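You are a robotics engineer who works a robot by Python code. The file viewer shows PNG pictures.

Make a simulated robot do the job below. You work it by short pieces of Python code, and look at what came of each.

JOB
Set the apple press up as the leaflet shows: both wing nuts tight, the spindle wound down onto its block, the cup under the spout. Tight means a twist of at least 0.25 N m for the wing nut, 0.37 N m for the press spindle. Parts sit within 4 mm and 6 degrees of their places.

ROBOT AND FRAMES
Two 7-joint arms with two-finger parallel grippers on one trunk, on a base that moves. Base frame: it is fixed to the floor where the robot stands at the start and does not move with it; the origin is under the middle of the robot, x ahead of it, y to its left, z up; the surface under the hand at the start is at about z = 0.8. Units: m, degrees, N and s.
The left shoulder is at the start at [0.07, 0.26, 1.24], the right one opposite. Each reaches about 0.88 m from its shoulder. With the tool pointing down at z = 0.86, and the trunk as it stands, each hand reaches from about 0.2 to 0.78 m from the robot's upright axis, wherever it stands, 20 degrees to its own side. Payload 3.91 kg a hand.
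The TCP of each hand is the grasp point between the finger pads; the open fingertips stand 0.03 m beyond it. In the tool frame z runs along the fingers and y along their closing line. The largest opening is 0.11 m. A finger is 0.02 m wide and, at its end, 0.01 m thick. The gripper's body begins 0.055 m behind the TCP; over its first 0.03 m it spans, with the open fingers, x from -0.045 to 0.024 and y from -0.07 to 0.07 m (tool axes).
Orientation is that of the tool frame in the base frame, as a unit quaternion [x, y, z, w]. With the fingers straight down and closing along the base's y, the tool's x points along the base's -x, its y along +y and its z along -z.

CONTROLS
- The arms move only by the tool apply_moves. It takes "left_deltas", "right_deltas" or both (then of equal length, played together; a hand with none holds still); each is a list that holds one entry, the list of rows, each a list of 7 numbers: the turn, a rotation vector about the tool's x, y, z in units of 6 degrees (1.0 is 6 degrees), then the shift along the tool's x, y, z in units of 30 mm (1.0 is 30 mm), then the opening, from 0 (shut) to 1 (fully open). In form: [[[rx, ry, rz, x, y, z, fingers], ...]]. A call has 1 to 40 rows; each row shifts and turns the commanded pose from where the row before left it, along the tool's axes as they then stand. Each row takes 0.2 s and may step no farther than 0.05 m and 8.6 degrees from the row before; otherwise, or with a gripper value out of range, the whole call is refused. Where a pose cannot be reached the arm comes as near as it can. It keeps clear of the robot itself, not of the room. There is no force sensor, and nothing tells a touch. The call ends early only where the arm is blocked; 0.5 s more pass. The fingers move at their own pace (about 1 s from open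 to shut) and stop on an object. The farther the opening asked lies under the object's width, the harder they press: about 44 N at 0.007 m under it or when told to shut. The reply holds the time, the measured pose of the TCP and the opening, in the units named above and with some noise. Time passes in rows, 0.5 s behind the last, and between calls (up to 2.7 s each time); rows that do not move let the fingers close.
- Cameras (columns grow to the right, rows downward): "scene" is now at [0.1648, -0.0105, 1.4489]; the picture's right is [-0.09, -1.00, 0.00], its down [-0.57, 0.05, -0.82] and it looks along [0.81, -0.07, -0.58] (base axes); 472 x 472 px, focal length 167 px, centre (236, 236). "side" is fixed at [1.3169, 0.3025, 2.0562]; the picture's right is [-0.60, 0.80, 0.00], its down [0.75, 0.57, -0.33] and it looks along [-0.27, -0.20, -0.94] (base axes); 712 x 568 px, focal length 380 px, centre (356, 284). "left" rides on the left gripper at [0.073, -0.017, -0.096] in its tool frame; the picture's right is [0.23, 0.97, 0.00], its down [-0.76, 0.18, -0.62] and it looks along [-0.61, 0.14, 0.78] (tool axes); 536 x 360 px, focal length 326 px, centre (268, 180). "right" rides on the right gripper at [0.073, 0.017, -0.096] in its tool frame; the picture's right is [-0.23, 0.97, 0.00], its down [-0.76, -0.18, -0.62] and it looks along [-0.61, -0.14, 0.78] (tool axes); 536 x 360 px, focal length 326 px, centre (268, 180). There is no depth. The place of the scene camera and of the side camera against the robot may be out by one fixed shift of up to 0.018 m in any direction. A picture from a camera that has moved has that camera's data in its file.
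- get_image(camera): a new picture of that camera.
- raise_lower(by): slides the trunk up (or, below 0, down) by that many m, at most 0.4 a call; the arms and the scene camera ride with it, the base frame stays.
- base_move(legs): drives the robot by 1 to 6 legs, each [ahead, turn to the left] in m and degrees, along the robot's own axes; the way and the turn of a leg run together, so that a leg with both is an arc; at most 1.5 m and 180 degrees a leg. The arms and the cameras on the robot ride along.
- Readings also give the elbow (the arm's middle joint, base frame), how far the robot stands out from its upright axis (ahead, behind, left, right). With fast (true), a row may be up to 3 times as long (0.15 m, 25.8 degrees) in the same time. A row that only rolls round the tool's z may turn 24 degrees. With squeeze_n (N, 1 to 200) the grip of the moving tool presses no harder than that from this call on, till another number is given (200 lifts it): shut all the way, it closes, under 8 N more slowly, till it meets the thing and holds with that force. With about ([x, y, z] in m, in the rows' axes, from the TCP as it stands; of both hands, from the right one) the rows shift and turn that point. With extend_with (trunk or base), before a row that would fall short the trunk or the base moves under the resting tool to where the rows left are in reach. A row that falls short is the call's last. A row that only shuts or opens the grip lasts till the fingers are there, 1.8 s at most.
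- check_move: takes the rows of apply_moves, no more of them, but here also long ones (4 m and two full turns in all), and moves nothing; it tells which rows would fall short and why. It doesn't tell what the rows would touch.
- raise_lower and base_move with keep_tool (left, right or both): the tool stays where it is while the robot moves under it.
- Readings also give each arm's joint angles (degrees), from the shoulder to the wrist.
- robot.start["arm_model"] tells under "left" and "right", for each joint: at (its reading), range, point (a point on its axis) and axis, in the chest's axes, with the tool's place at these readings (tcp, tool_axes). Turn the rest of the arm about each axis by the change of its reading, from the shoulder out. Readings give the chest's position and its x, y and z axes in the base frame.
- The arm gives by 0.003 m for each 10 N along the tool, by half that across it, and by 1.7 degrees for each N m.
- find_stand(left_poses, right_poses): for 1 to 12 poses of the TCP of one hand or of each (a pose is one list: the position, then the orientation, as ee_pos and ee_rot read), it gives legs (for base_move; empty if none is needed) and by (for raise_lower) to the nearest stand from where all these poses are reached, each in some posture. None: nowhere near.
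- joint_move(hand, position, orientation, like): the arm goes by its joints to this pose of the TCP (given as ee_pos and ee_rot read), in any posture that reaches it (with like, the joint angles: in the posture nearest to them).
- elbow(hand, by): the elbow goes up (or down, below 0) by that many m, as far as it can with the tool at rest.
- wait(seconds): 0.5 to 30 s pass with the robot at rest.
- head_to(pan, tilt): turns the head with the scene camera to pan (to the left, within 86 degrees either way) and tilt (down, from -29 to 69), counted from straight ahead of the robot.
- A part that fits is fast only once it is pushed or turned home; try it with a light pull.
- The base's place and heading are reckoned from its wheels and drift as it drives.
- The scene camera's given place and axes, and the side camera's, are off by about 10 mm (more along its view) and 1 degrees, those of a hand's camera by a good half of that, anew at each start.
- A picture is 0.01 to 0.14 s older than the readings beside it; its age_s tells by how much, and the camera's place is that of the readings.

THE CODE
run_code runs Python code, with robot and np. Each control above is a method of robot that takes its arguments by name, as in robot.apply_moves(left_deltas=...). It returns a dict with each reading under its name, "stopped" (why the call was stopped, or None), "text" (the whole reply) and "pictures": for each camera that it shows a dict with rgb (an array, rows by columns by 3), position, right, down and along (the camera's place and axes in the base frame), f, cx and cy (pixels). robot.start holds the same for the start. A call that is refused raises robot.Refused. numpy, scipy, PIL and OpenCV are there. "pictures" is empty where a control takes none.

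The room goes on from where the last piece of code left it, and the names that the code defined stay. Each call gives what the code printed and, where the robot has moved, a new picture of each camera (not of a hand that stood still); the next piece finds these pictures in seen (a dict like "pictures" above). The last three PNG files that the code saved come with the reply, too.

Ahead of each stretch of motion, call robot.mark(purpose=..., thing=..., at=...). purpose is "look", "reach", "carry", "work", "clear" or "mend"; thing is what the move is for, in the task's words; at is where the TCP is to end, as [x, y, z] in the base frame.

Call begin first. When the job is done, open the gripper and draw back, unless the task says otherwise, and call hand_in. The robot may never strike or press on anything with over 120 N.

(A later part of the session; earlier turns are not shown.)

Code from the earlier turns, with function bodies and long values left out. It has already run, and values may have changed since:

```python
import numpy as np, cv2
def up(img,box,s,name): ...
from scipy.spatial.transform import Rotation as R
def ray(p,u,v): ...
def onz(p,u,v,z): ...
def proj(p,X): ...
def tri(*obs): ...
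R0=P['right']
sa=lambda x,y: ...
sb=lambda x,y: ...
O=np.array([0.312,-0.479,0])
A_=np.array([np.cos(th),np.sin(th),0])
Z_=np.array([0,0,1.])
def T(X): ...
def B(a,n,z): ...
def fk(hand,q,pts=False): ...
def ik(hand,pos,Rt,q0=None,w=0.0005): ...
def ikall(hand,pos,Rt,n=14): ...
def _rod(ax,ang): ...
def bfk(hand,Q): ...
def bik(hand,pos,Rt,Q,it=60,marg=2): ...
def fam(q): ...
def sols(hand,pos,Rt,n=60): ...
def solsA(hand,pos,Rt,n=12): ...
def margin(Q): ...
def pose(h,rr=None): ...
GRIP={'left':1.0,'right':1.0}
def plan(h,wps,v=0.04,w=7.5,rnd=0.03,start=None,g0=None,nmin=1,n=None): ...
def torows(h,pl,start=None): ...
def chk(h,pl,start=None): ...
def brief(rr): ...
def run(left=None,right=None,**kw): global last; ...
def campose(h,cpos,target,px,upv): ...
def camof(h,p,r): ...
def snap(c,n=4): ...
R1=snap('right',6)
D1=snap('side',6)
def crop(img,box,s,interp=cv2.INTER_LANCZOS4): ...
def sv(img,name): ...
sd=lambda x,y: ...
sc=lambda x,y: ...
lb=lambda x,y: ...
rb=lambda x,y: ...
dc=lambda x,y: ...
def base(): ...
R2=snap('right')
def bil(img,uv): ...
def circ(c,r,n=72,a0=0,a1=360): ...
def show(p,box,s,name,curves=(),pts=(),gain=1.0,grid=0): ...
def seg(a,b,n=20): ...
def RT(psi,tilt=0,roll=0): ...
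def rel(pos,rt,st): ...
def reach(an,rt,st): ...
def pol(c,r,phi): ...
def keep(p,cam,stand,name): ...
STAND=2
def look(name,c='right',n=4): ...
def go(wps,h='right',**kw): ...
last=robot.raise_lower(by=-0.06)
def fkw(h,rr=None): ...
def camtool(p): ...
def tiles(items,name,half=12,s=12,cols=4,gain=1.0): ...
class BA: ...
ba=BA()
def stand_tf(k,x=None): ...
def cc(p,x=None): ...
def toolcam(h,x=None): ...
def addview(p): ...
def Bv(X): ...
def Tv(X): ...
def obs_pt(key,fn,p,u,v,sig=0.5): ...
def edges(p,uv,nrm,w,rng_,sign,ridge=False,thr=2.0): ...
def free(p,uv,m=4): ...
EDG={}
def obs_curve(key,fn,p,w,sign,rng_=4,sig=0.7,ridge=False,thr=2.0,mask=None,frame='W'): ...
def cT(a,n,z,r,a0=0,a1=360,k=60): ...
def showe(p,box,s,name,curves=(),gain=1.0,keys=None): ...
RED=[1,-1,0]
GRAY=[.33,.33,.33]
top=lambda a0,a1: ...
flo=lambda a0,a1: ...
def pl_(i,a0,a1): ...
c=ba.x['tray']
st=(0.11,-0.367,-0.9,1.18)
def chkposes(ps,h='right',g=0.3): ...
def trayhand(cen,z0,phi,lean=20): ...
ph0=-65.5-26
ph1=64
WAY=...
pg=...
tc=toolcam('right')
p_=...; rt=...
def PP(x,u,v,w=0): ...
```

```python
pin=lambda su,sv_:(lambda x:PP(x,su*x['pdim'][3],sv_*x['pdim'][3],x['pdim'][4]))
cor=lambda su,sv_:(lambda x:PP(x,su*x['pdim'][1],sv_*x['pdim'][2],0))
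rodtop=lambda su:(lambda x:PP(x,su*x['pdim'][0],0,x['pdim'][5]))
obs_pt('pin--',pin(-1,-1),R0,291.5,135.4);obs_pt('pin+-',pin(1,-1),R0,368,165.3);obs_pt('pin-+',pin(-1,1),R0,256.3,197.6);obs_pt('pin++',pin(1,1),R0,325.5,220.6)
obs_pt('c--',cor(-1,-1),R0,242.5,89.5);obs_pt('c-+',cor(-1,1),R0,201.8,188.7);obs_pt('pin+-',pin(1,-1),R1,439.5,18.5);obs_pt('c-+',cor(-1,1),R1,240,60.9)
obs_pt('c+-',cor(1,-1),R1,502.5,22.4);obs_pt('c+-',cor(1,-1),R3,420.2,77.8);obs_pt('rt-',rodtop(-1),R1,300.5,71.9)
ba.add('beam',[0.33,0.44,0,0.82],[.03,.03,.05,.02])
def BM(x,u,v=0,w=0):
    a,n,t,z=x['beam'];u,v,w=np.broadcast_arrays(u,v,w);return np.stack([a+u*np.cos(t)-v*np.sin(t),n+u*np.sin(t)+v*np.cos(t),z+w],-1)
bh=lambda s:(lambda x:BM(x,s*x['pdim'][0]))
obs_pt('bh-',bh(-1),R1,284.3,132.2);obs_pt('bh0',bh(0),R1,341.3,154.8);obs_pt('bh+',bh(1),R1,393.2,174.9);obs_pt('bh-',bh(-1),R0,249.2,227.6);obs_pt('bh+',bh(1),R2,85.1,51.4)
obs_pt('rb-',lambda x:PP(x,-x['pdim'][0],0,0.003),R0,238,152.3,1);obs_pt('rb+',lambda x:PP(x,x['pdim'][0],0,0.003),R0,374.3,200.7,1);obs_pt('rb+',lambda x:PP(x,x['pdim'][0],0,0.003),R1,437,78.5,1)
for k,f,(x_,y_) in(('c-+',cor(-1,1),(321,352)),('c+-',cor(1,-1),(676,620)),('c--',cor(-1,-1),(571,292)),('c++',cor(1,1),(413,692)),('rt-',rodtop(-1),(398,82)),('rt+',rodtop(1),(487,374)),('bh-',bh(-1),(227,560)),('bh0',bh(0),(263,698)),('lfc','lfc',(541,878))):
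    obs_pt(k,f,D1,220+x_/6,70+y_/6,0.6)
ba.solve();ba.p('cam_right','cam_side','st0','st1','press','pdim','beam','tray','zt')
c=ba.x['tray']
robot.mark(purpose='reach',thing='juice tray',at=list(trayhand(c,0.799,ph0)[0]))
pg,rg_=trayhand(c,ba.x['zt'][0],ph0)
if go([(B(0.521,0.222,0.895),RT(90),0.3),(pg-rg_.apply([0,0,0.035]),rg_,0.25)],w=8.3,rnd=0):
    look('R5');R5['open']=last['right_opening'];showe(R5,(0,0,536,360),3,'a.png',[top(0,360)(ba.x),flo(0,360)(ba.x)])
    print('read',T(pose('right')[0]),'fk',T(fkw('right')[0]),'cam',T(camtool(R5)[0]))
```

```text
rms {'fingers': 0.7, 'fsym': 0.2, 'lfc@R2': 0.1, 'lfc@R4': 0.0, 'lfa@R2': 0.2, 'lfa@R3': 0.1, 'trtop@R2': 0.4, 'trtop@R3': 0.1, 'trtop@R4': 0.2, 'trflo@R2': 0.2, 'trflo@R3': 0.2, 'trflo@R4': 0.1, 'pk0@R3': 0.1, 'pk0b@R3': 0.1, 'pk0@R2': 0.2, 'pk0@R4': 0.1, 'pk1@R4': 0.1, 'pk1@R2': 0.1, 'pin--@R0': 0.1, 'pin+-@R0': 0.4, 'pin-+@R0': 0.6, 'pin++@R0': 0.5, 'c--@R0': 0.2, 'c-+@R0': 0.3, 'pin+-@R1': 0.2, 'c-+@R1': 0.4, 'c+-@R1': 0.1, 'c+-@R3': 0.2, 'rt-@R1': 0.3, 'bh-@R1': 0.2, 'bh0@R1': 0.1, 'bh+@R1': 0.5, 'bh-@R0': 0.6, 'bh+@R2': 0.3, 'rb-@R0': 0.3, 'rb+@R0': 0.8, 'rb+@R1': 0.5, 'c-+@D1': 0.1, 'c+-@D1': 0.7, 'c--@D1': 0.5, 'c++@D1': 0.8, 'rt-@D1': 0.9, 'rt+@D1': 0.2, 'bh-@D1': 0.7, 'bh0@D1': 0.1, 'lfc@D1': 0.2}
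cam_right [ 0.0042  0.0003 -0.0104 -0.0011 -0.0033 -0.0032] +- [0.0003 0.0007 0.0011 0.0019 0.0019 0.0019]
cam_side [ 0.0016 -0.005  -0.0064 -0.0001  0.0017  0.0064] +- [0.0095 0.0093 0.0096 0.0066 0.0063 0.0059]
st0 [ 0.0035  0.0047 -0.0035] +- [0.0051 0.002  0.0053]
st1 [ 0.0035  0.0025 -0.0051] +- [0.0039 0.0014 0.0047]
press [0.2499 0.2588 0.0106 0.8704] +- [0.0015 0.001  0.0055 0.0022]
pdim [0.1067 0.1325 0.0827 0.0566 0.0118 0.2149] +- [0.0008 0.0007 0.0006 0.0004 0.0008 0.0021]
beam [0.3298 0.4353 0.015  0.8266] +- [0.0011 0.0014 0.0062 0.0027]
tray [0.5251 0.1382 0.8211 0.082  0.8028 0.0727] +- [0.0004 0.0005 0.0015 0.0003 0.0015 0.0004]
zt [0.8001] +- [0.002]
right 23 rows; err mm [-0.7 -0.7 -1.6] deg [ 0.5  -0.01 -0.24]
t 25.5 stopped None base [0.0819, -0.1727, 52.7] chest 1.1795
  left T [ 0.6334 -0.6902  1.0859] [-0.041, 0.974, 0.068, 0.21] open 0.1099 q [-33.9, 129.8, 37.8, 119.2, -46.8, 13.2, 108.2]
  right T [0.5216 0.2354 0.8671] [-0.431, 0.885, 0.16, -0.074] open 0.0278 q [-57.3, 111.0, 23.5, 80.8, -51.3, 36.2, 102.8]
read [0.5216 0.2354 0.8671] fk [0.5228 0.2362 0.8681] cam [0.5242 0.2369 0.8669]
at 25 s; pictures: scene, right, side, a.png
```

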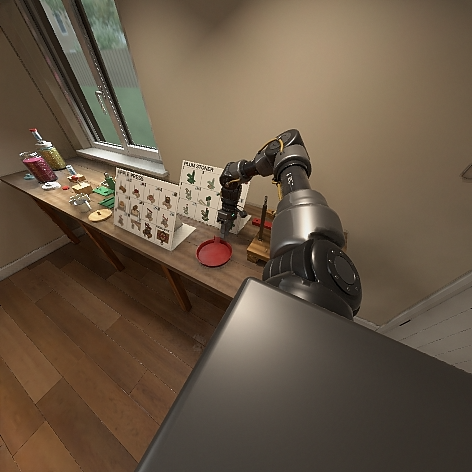

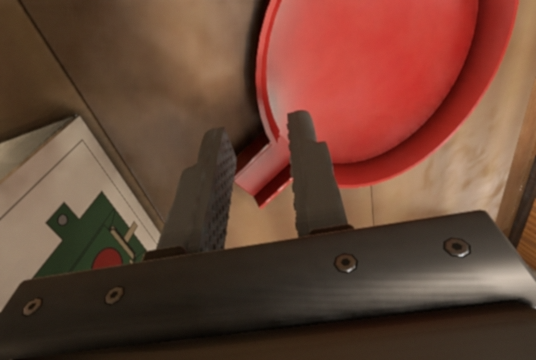

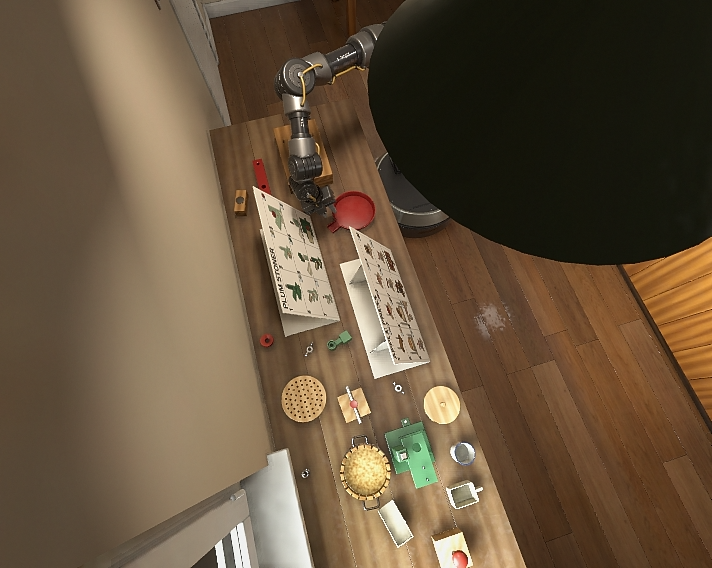

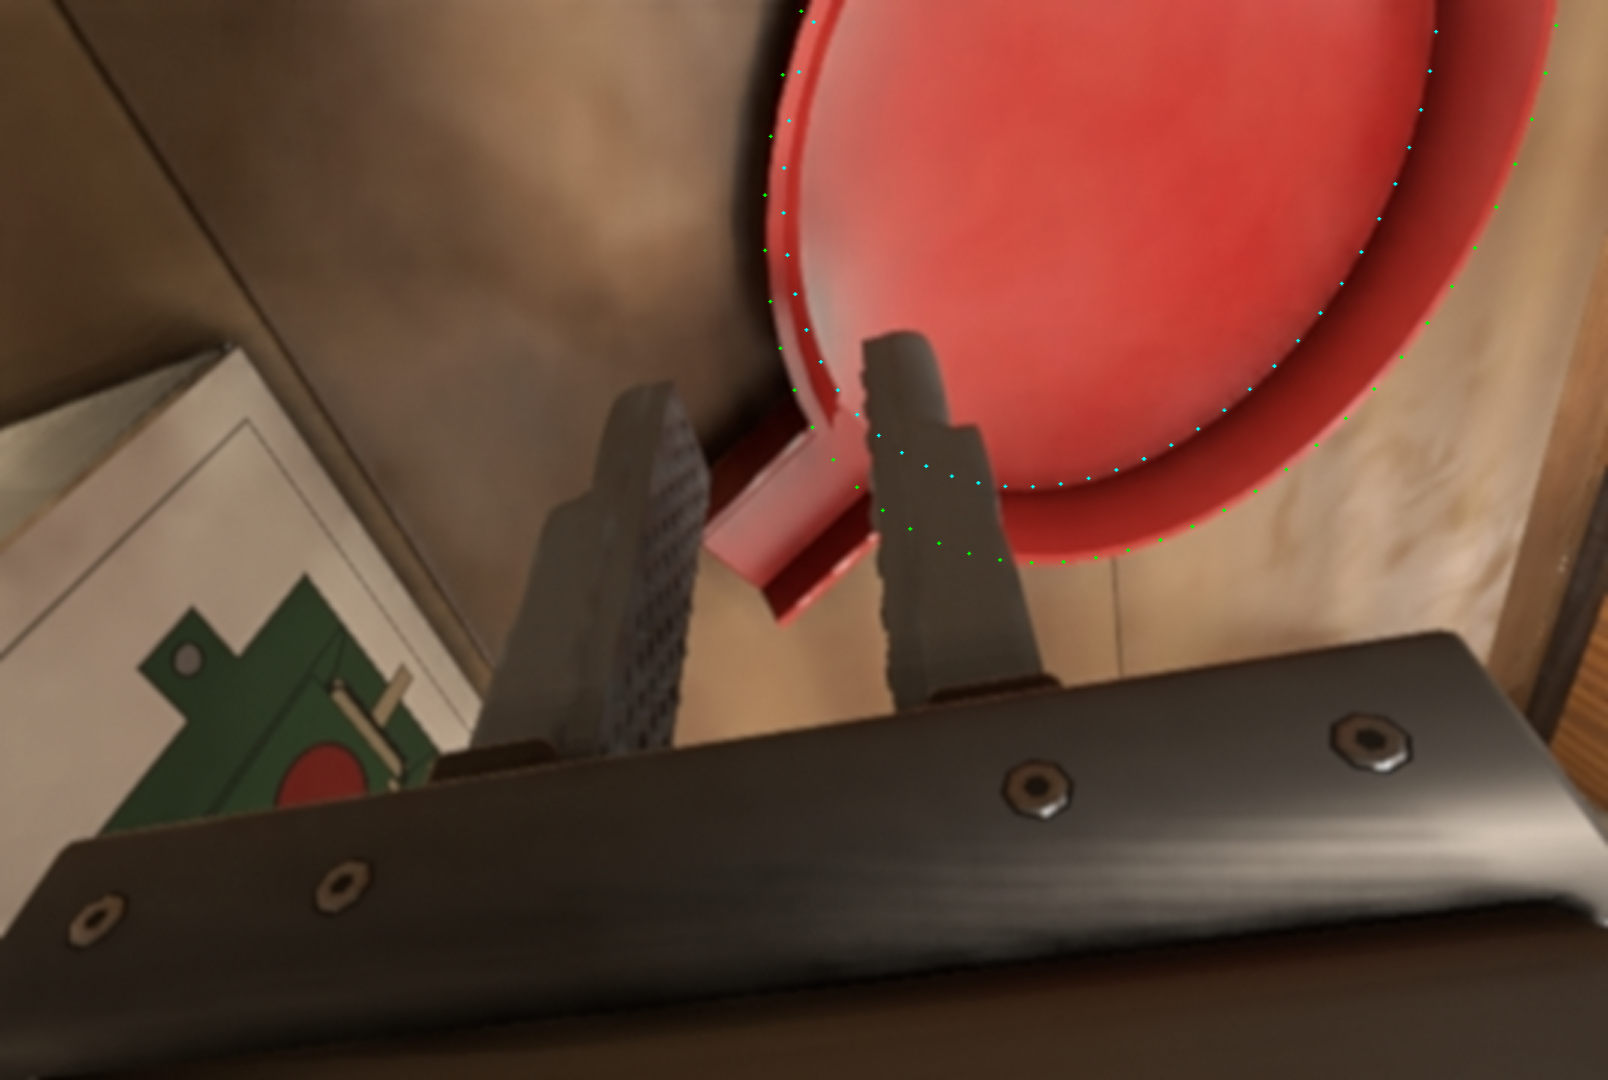

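```python
def W2O(p,r=None):
    Rz,t=stand_tf(STAND);q=Rz.T@(np.array(p)-t)
    return q if r is None else (q,R.from_matrix(Rz.T)*r)
def O2W(p,r=None):
    Rz,t=stand_tf(STAND);q=Rz@np.array(p)+t
    return q if r is None else (q,R.from_matrix(Rz)*r)
def armT(h='right'):
    p,Rt,J=fk(h,last[h+'_joint angles'],True);C=np.array(last['chest axes']).T
    return [T(O2W(C@q+last['chest position'])) for q in(J[1][0],J[3][0],J[5][0],p)]
sh,el,wr,tp=armT();print('elbow',el,'wrist',wr)
print('forearm to rod top',np.linalg.norm(seg(el,wr,50)-[0,0,0.033]-rodtop(1)(ba.x),axis=1).min())
# best estimate of the tool: mean of the reading, the joint model and the picture's pose
def pose(h,rr=None):
    rr=rr or last
    p,r=np.array(rr[h+'_ee_pos']),R.from_quat(rr[h+'_ee_rot']);p2,r2=fkw(h,rr)
    return 0.35*p+0.65*p2,R.concatenate([r,r2]).mean([0.35,0.65])
addview(R5)
for rg in(3,2):
    obs_curve('trtop',top(-50,60),R5,RED,0,rg);obs_curve('trtop2',top(-135,-85),R5,RED,0,rg);obs_curve('trflo',flo(-35,50),R5,[1,0,0],0,rg)
obs_pt('lfc','lfc',R5,79.3,115.3)
ba.solve(verbose=False);ba.p('cam_right','tray','zt','vR5','vR4','vR3','vR2','press')
```

```text
elbow [0.3086 0.2462 1.2351] wrist [0.5195 0.3021 1.0463]
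forearm to rod top 0.05569135553210839
cam_right [ 0.0041  0.0002 -0.0111 -0.0021 -0.0027 -0.0031] +- [0.0003 0.0006 0.001  0.0017 0.0017 0.0019]
tray [0.5254 0.1382 0.8218 0.0819 0.8033 0.0728] +- [0.0004 0.0004 0.0011 0.0003 0.0011 0.0004]
zt [0.8006] +- [0.0017]
vR5 [-0.0001 -0.0002 -0.0002  0.0003  0.0003  0.0001] +- [0.0003 0.0003 0.0003 0.0009 0.0009 0.001 ]
vR4 [-0.0002 -0.0001 -0.0002  0.0003 -0.0001 -0.0001] +- [0.0003 0.0004 0.0003 0.0009 0.0009 0.001 ]
vR3 [-0.0001 -0.      0.0001  0.     -0.0001 -0.    ] +- [0.0003 0.0003 0.0004 0.0009 0.0009 0.001 ]
vR2 [-0.0001 -0.0001  0.0001  0.0001 -0.0003  0.    ] +- [0.0004 0.0004 0.0004 0.0009 0.0009 0.0009]
press [0.2497 0.2589 0.0107 0.8705] +- [0.0014 0.001  0.0054 0.0021]
at 25 s; pictures: none, as the robot has not moved
```

```python
last=robot.elbow(hand='right',by=0.06);brief(last)
sh,el,wr,tp=armT();print('elbow',el,'wrist',wr)
d=np.linalg.norm(seg(el,wr,50)-[0,0,0.033]-rodtop(1)(ba.x),axis=1).min();print('forearm to rod top',d)
c=ba.x['tray'].copy()
pg,rg_=trayhand(c,0.8016,ph0)
def grip(g,h='right',n=1,**kw):
    global last
    last=robot.apply_moves(**{h+'_deltas':[[[0,0,0,0,0,0,g]]*n]},**kw);GRIP[h]=g
    print('opening',last[h+'_opening'],'stopped',last['stopped'],'T',T(O2W(pose(h)[0])))
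if d>0.065 and go([(pg,rg_,0.15)],v=0.015):
    grip(0.0)
    look('R6');R6['open']=last['right_opening'];showe(R6,(0,0,536,360),3,'a.png',[top(0,360)(ba.x),flo(0,360)(ba.x)])
```

```text
t 26.8 stopped None base [0.0819, -0.1727, 52.7] chest 1.182
  left T [ 0.6339 -0.6906  1.0853] [-0.041, 0.974, 0.068, 0.21] open 0.1099 q [-34.2, 129.7, 37.7, 119.4, -46.7, 12.8, 108.2]
  right T [0.5215 0.2351 0.8669] [-0.433, 0.884, 0.159, -0.074] open 0.0278 q [-50.9, 125.0, -10.6, 85.2, -11.2, 43.0, 124.0]
elbow [0.3538 0.2104 1.2924] wrist [0.5191 0.3011 1.0463]
forearm to rod top 0.09487578037837083
right 4 rows; err mm [ 0.7 -0.4  0.6] deg [-0.24  0.16 -0.02]
t 28.3 stopped None base [0.0819, -0.1727, 52.7] chest 1.1819
  left T [ 0.6336 -0.6901  1.0857] [-0.041, 0.974, 0.068, 0.21] open 0.1099 q [-34.1, 129.7, 37.7, 119.3, -46.7, 12.9, 108.2]
  right T [0.5229 0.224  0.8375] [-0.432, 0.885, 0.155, -0.079] open 0.0208 q [-57.0, 124.8, -6.4, 84.8, -10.4, 40.1, 124.9]
opening 0.0048 stopped None T [0.524  0.2239 0.8387]
at 29 s; pictures: scene, right, side, a.png
```

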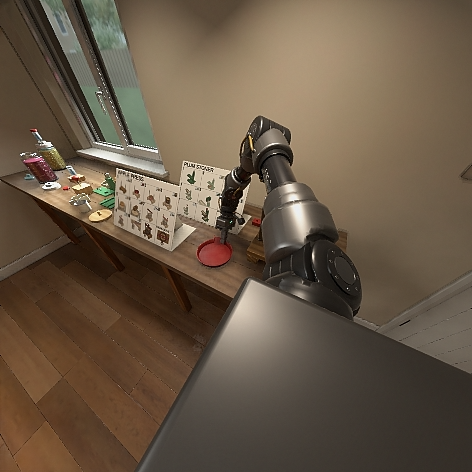

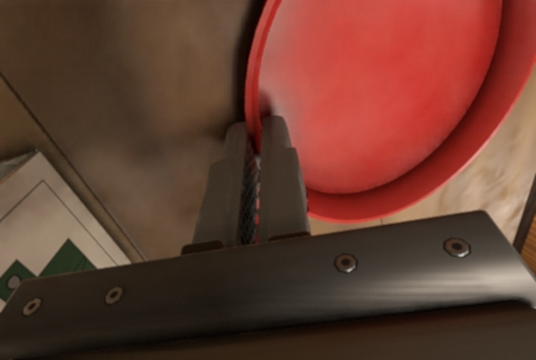

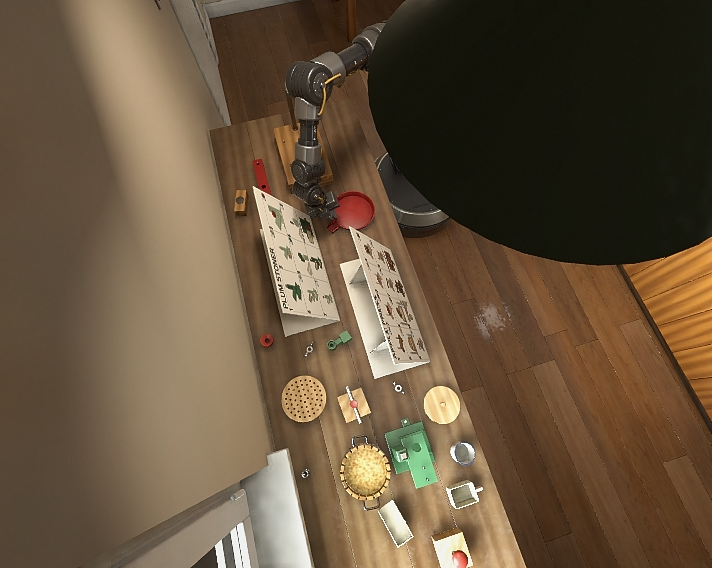

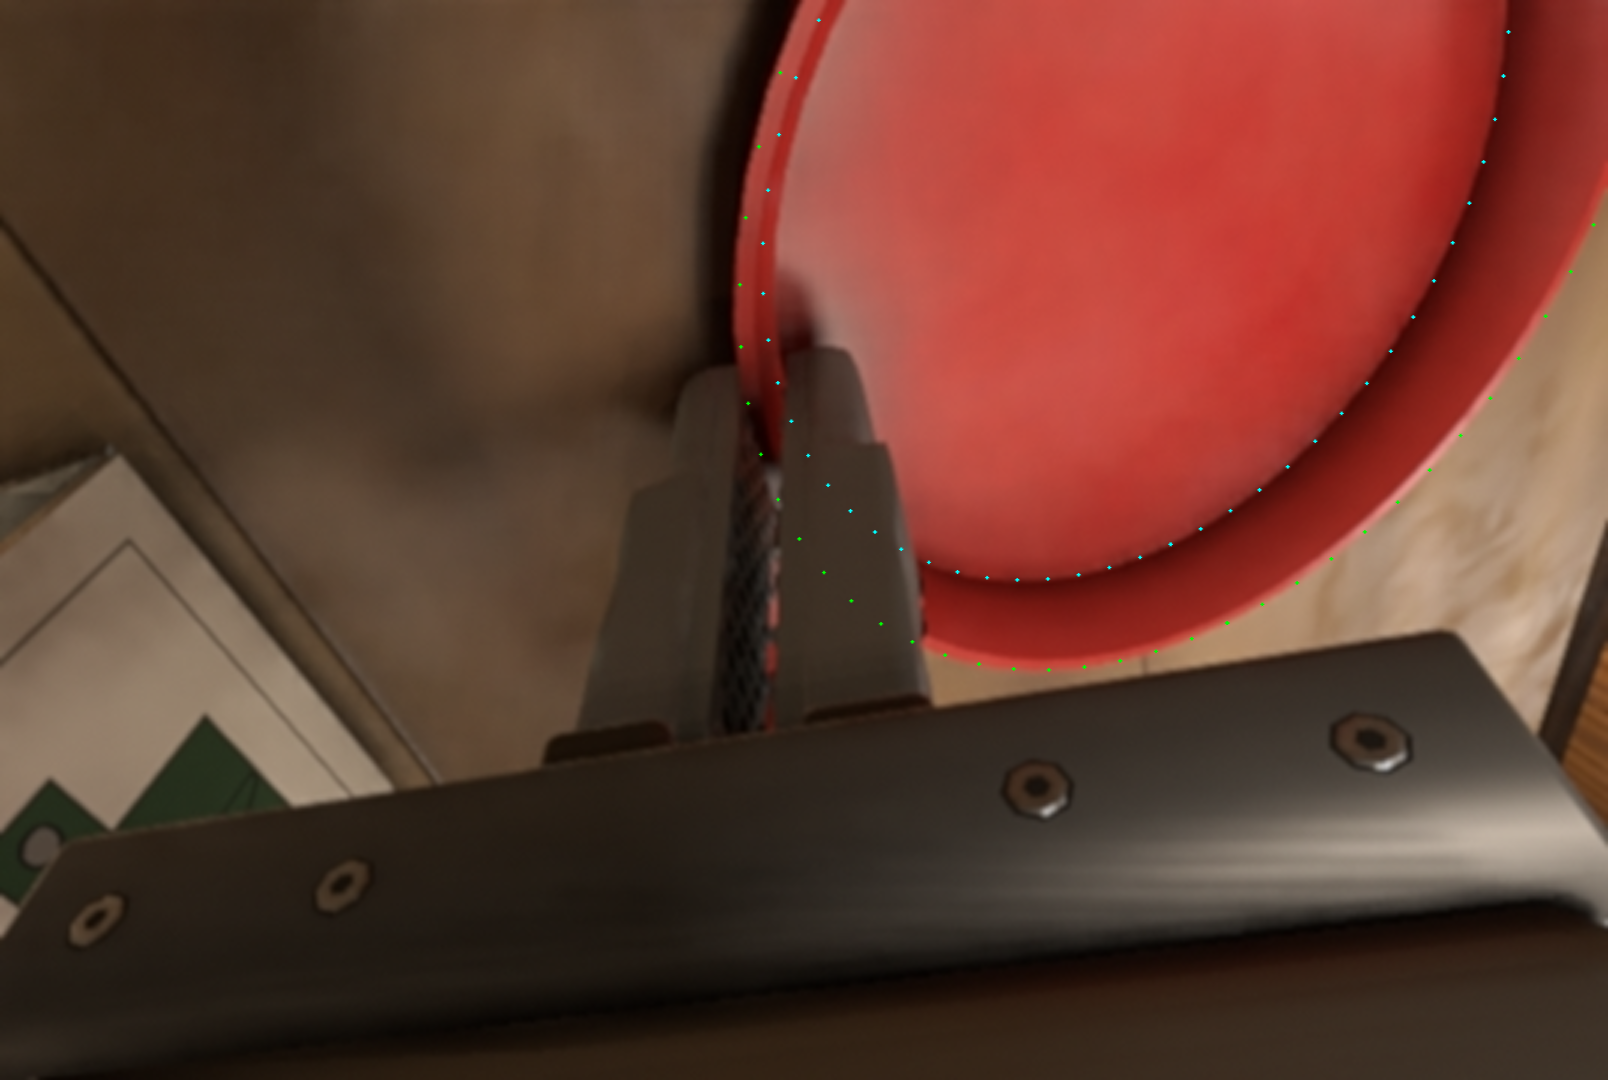

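```python
robot.mark(purpose='carry',thing='juice tray',at=list(trayhand((0.25,0.259),0.8715,ph1)[0]))
tool6=camtool(R6)
last=robot.raise_lower(by=0.075);brief(last)
look('R7');R7['open']=last['right_opening']
# held part: centre and tilt in the tool's frame, fitted from the hand camera
def held_fit(p,name,c0,R0_,curves,sig=(.003,.003,.003,.1,.1,.1),rgs=(8,4,2)):
    ba.add(name,np.zeros(6),sig)
    def tf(x,pts): return c0+x[name][:3]+(R.from_rotvec(x[name][3:])*R0_).apply(pts)
    for rg in rgs:
        ks=[]
        for i,(pts,w,sg) in enumerate(curves):
            obs_curve(f'{name}{i}',lambda x,pts=pts:tf(x,pts),p,w,sg,rg,frame='tool');ks.append(f'{name}{i}@{p["name"]}')
        ks=[k for k in ks if k in ba.obs];ba.solve([name],ks,verbose=rg==rgs[-1])
    ba.p(name);o=(c0+ba.x[name][:3],R.from_rotvec(ba.x[name][3:])*R0_)
    im=show(dict(toolcam(p['cam']),rgb=p['rgb']),(0,0,536,300),3,None,[tf(ba.x,cv[0]) for cv in curves])
    for k in ks:
        for u in EDG[k][1]*3: cv2.circle(im,(int(u[0]*8),int(u[1]*8)),10,(0,0,255),-1,cv2.LINE_AA,3)
        ba.obs.pop(k)
    ba.x.pop(name);return o,im
def cL(r,z,a0,a1,k=50):
    t=np.radians(np.linspace(a0,a1,k));return np.stack([r*np.cos(t),r*np.sin(t),z+0*t],1)
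RW=R.from_euler('z',53.6,degrees=True)   # part frame: x along the table, y toward the room, z up
def intool(tool,cW,rW): return tool[1].inv().apply(cW-tool[0]),tool[1].inv()*rW
H0=intool(tool6,B(c[0],c[1],0.8005),RW)
TC=[(cL(0.0819,0.0213,-40,40),RED,0),(cL(0.0819,0.0213,-130,-103),RED,0),(cL(0.0728,0.0028,-35,45),[1,0,0],0)]
H6,im=held_fit(R6,'h',*H0,TC,sig=(.003,.003,.003,.02,.02,.001))
H7,im=held_fit(R7,'h',*H6,TC,sig=(.01,.01,.01,.1,.1,.001),rgs=(14,6,2));sv(im,'a.png')
def outtool(H,tool=None):
    p,r=tool or O2W(*pose('right'));return T(p+r.apply(H[0])),(RW.inv()*r*H[1]).as_rotvec(degrees=True)
print(outtool(H7))
```

```text
t 30.3 stopped None base [0.0819, -0.1727, 52.7] chest 1.2532
  left T [ 0.6331 -0.6905  1.1611] [-0.04, 0.975, 0.068, 0.21] open 0.1099 q [-33.8, 129.7, 37.9, 119.3, -47.0, 13.3, 108.2]
  right T [0.5254 0.2243 0.9124] [-0.432, 0.885, 0.157, -0.077] open 0.0041 q [-56.4, 125.2, -7.6, 85.1, -9.1, 40.2, 125.6]
rms {'h0@R6': 0.1, 'h1@R6': 0.1, 'h2@R6': 0.1}
h [ 0.0004 -0.0007 -0.0006  0.0009  0.0001  0.    ] +- [0.0009 0.0002 0.0012 0.0055 0.0089 0.001 ]
rms {'h0@R7': 0.4, 'h1@R7': 0.1, 'h2@R7': 0.1}
h [-0.0005 -0.0037  0.0061  0.0845  0.0009  0.    ] +- [0.0011 0.0002 0.0016 0.0056 0.0108 0.001 ]
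(array([0.5244, 0.1419, 0.8672]), array([-5.3708,  0.2111,  0.0707]))
at 30 s; pictures: scene, right, left, side, a.png
```

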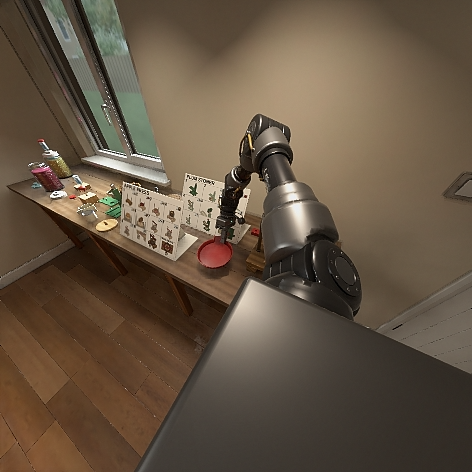

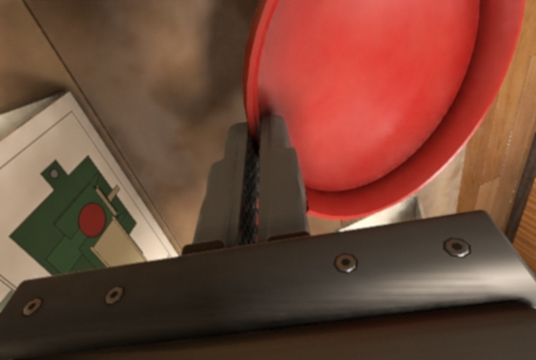

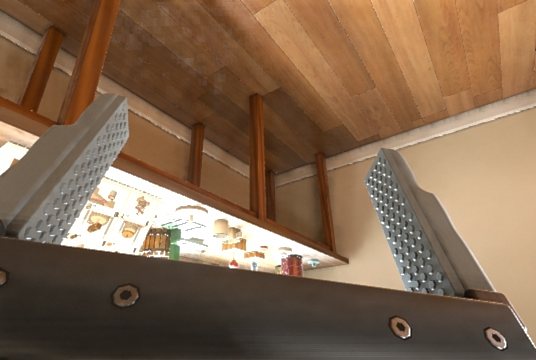

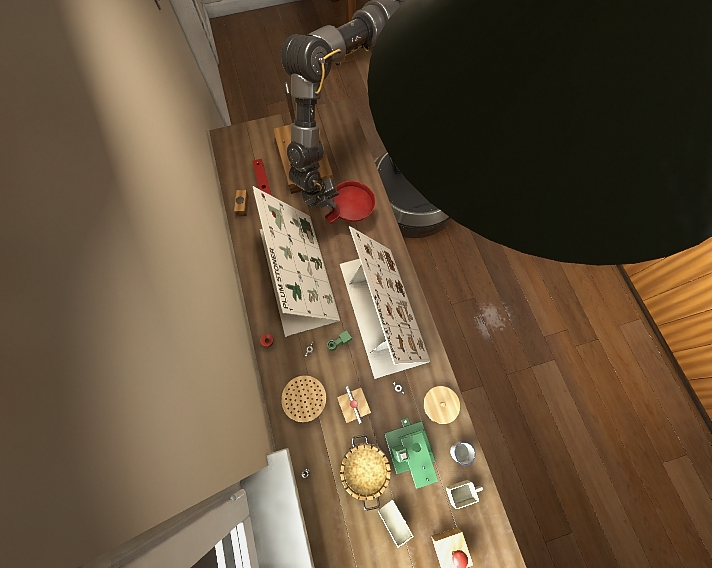

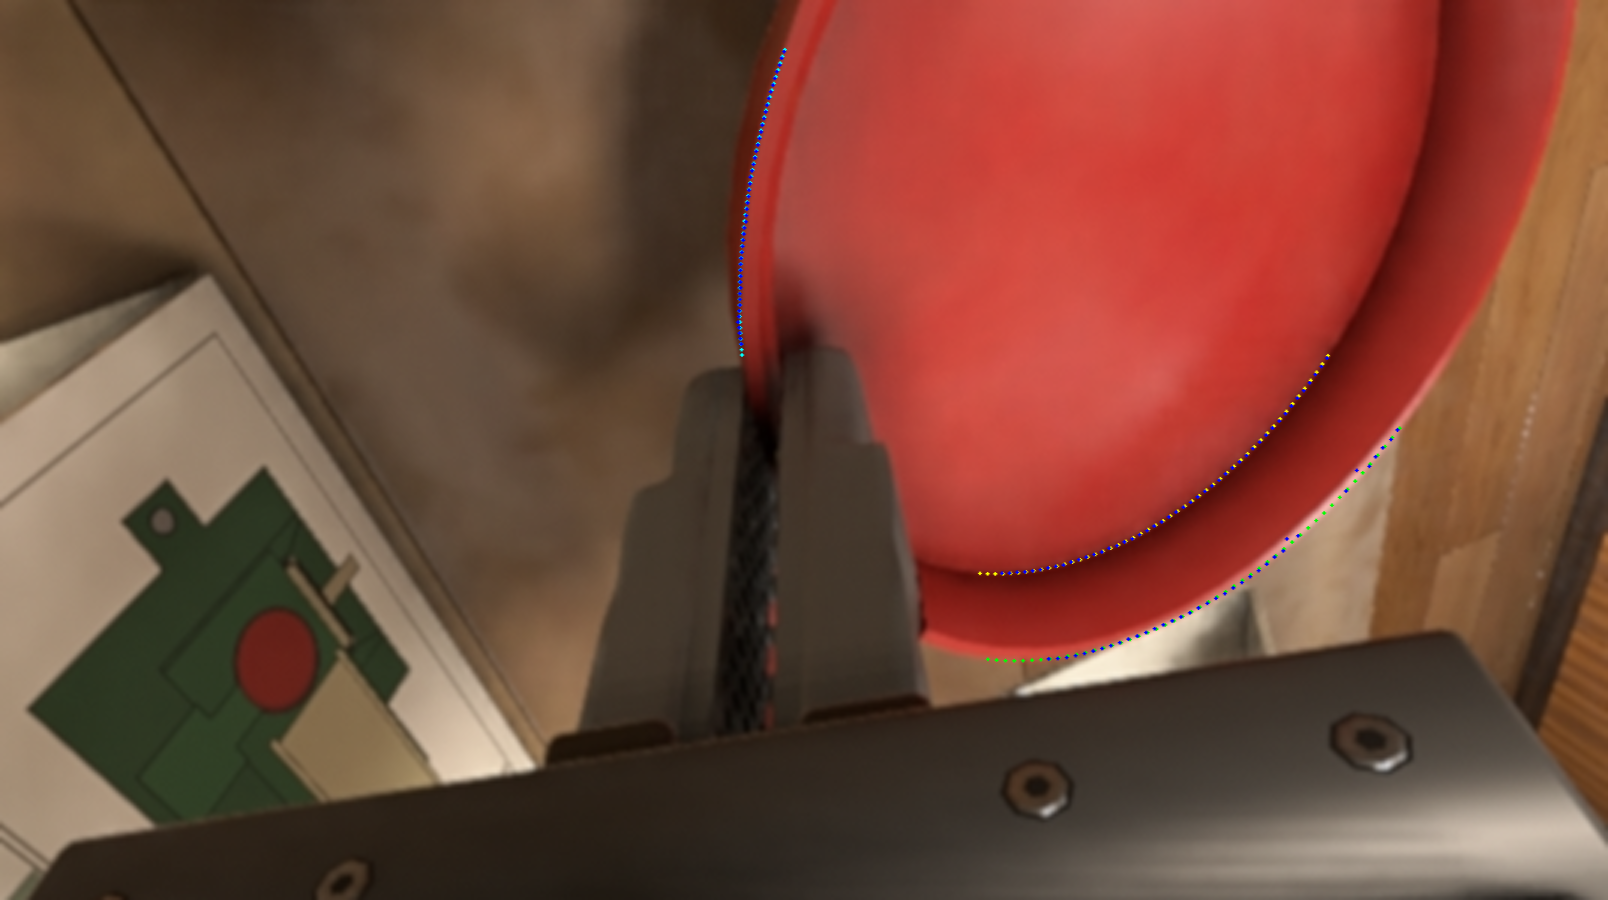

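```python
pc=ba.x['press'].copy()
ph1=90-np.degrees(pc[2])-26
WAY=[((0.50,0.135),-75),((0.445,0.125),-40),((0.385,0.125),0),((0.33,0.142),28),((0.278,0.187),48),((0.255,0.232),59),((pc[0],pc[1]),ph1)]
wps=[trayhand(cen,z,ph) for (cen,ph),z in zip(WAY,(0.90,0.91,0.91,0.91,0.91,0.908,0.903))]
if go(wps,v=0.025,w=7,rnd=0.02):
    look('R8');R8['open']=last['right_opening']
    H8,im=held_fit(R8,'h',*H7,TC,sig=(.01,.01,.01,.1,.1,.001),rgs=(10,5,2));print(outtool(H8))
    def presscurves(x):
        d=x['pdim'];return [np.vstack([PP(x,np.linspace(-d[1],d[1],60),s*d[2]) for s in(-1,1)]+[PP(x,s*d[1],np.linspace(-d[2],d[2],40)) for s in(-1,1)]),
          np.vstack([PP(x,su*d[3],sv_*d[3],np.linspace(0,d[4],4)) for su in(-1,1) for sv_ in(-1,1)]),np.vstack([PP(x,su*d[0],0,np.linspace(0,d[5],30)) for su in(-1,1)])]
    showe(R8,(0,0,536,360),3,'a.png',presscurves(ba.x))
```

```text
right 25 rows; err mm [-0.5 -0.7  0.7] deg [-0.11  0.19 -0.18]
t 36.0 stopped None base [0.0819, -0.1727, 52.7] chest 1.255
  left T [ 0.6336 -0.692   1.1619] [-0.041, 0.974, 0.068, 0.21] open 0.1099 q [-33.9, 129.7, 37.8, 119.3, -46.9, 13.1, 108.2]
  right T [0.287  0.1826 0.94  ] [0.958, 0.228, 0.039, 0.17] open 0.0041 q [-31.2, 115.7, -19.1, 140.5, -57.2, -25.3, -12.9]
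rms {'h0@R8': 0.6, 'h1@R8': 0.7, 'h2@R8': 1.2}
h [-0.0181 -0.0022  0.0199 -0.1085 -0.0825 -0.    ] +- [0.0014 0.0002 0.002  0.0091 0.0147 0.001 ]
(array([0.2332, 0.2533, 0.8752]), array([  6.3612,  -0.4979, 152.9242]))
at 36 s; pictures: scene, right, side, a.png
```

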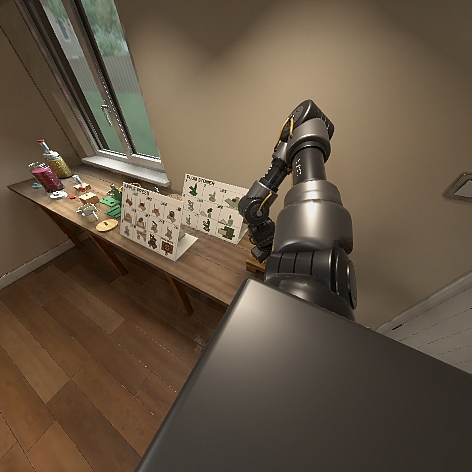

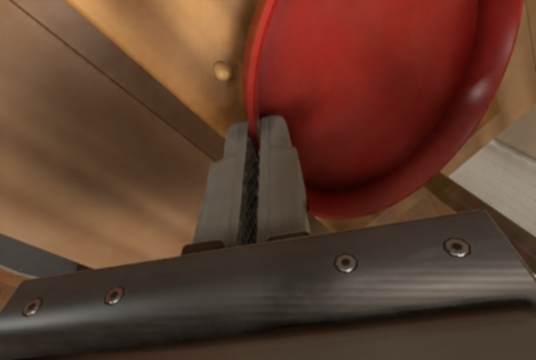

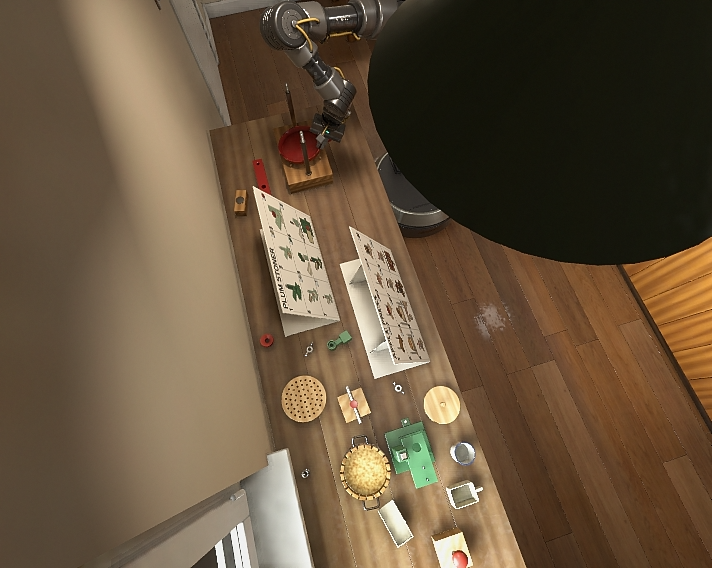

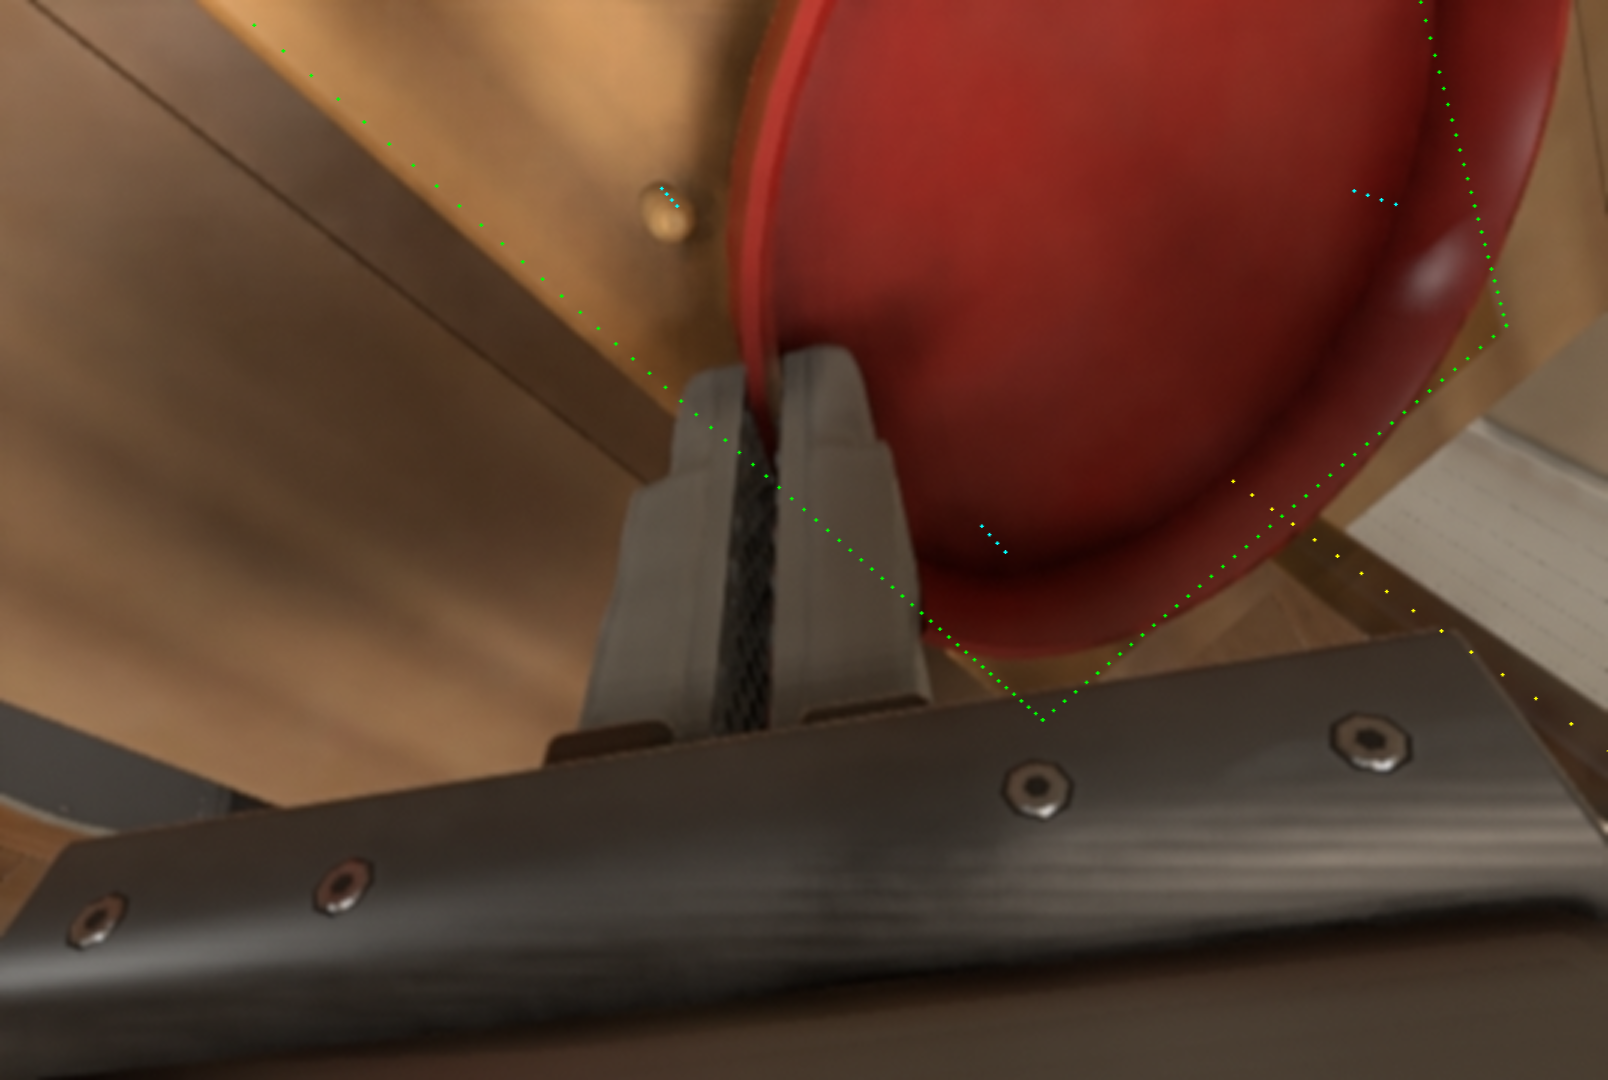

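```python
TC2=[(cL(0.0819,0.0213,-40,70),[1,-2,0],0),(cL(0.0819,0.0213,-130,-103),RED,0),(cL(0.0728,0.0028,-35,45),GRAY,1)]
H8,im=held_fit(R8,'h',*H7,TC2[:2],sig=(.001,.002,.003,.03,.005,.001),rgs=(4,2));print(outtool(H8));sv(im,'b.png')
addview(R8)
obs_pt('pin+-',pin(1,-1),R8,222.8,72.8,0.8)
edgeF=lambda u0,u1,s=-1:(lambda x:PP(x,np.linspace(u0,u1,30),s*x['pdim'][2]))
ba.add('rr',[0.008,0.005],0.002)
def sil(p,cfn,rfn,side):
    """silhouette line of an upright cylinder: cfn(x)->axis points, rfn(x)->radius"""
    def f(x):
        c_=cfn(x);d=c_[:,:2]-Tv(cc(p,x)['position'])[:2];L=np.linalg.norm(d,axis=1,keepdims=True);d=d/L;r=rfn(x);s_=r/L
        return c_+np.c_[r*(side*np.sqrt(1-s_**2)*np.c_[-d[:,1],d[:,0]]-s_*d),np.zeros(len(d))]
    return f
rodax=lambda su,w0,w1:(lambda x:PP(x,su*x['pdim'][0],0,np.linspace(w0,w1,25)))
for rg in(7,3):
    obs_curve('bfront',edgeF(0.03,0.11),R8,[1,0,-1],0,rg)
    obs_curve('pk0',pl_(0,0.25,0.42),R8,GRAY,1,rg,ridge=True,thr=0.6)
    for p,su,w0,w1 in((R0,-1,0.015,0.10),(R1,1,0.02,0.15)):
        for sd_ in(-1,1): obs_curve(f'rod{su}{sd_}',sil(p,rodax(su,w0,w1),lambda x:x['rr'][0],sd_),p,GRAY,0,min(rg,4))
    ba.solve(verbose=rg==3)
ba.p('cam_right','press','pdim','rr','vR8','zt')
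showe(R8,(0,0,536,360),3,'a.png',presscurves(ba.x));
print(outtool(H8,(camtool(R8))))
```

```text
rms {'h0@R8': 0.2, 'h1@R8': 0.4}
h [-0.0003 -0.0001  0.0005  0.002   0.0001  0.    ] +- [0.0007 0.0002 0.0007 0.0053 0.0043 0.001 ]
(array([0.2514, 0.2573, 0.8941]), array([ -1.5991,  -7.5251, 154.6909]))
rms {'fingers': 0.8, 'fsym': 0.6, 'lfc@R2': 0.1, 'lfc@R4': 0.0, 'lfa@R2': 0.2, 'lfa@R3': 0.1, 'trtop@R2': 0.4, 'trtop@R3': 0.1, 'trtop@R4': 0.2, 'trflo@R2': 0.2, 'trflo@R3': 0.2, 'trflo@R4': 0.1, 'pk0@R3': 0.1, 'pk0b@R3': 0.1, 'pk0@R2': 0.2, 'pk0@R4': 0.1, 'pk1@R4': 0.1, 'pk1@R2': 0.1, 'pin--@R0': 0.1, 'pin+-@R0': 0.2, 'pin-+@R0': 0.6, 'pin++@R0': 0.7, 'c--@R0': 0.3, 'c-+@R0': 0.6, 'pin+-@R1': 0.4, 'c-+@R1': 0.7, 'c+-@R1': 0.3, 'c+-@R3': 0.6, 'rt-@R1': 0.3, 'bh-@R1': 0.1, 'bh0@R1': 0.2, 'bh+@R1': 0.8, 'bh-@R0': 0.3, 'bh+@R2': 0.6, 'rb-@R0': 0.2, 'rb+@R0': 0.8, 'rb+@R1': 0.4, 'c-+@D1': 0.1, 'c+-@D1': 0.6, 'c--@D1': 0.4, 'c++@D1': 0.8, 'rt-@D1': 1.0, 'rt+@D1': 0.3, 'bh-@D1': 0.8, 'bh0@D1': 0.1, 'lfc@D1': 0.2, 'trtop@R5': 0.1, 'trtop2@R5': 0.1, 'trflo@R5': 0.1, 'lfc@R5': 0.1, 'pin+-@R8': 0.5, 'bfront@R8': 0.1, 'pk0@R8': 0.1, 'rod-1-1@R0': 0.2, 'rod-11@R0': 0.3, 'rod1-1@R1': 0.1, 'rod11@R1': 0.2}
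cam_right [ 0.0043 -0.0004 -0.0105 -0.0027 -0.0045  0.0004] +- [0.0003 0.0006 0.0008 0.0015 0.0016 0.0015]
press [0.2482 0.2569 0.0174 0.8684] +- [0.001  0.0006 0.0036 0.0018]
pdim [0.1075 0.1331 0.0836 0.0569 0.012  0.2161] +- [0.0005 0.0006 0.0005 0.0003 0.0008 0.0018]
rr [0.0079 0.005 ] +- [0.0001 0.002 ]
vR8 [ 0.0003 -0.0004  0.      0.0004  0.0003  0.0002] +- [0.0004 0.0004 0.0004 0.001  0.001  0.001 ]
zt [0.7999] +- [0.0015]
(array([0.2509, 0.2579, 0.8948]), array([ -1.4389,  -7.6373, 154.6718]))
at 36 s; pictures: b.png, a.png
```

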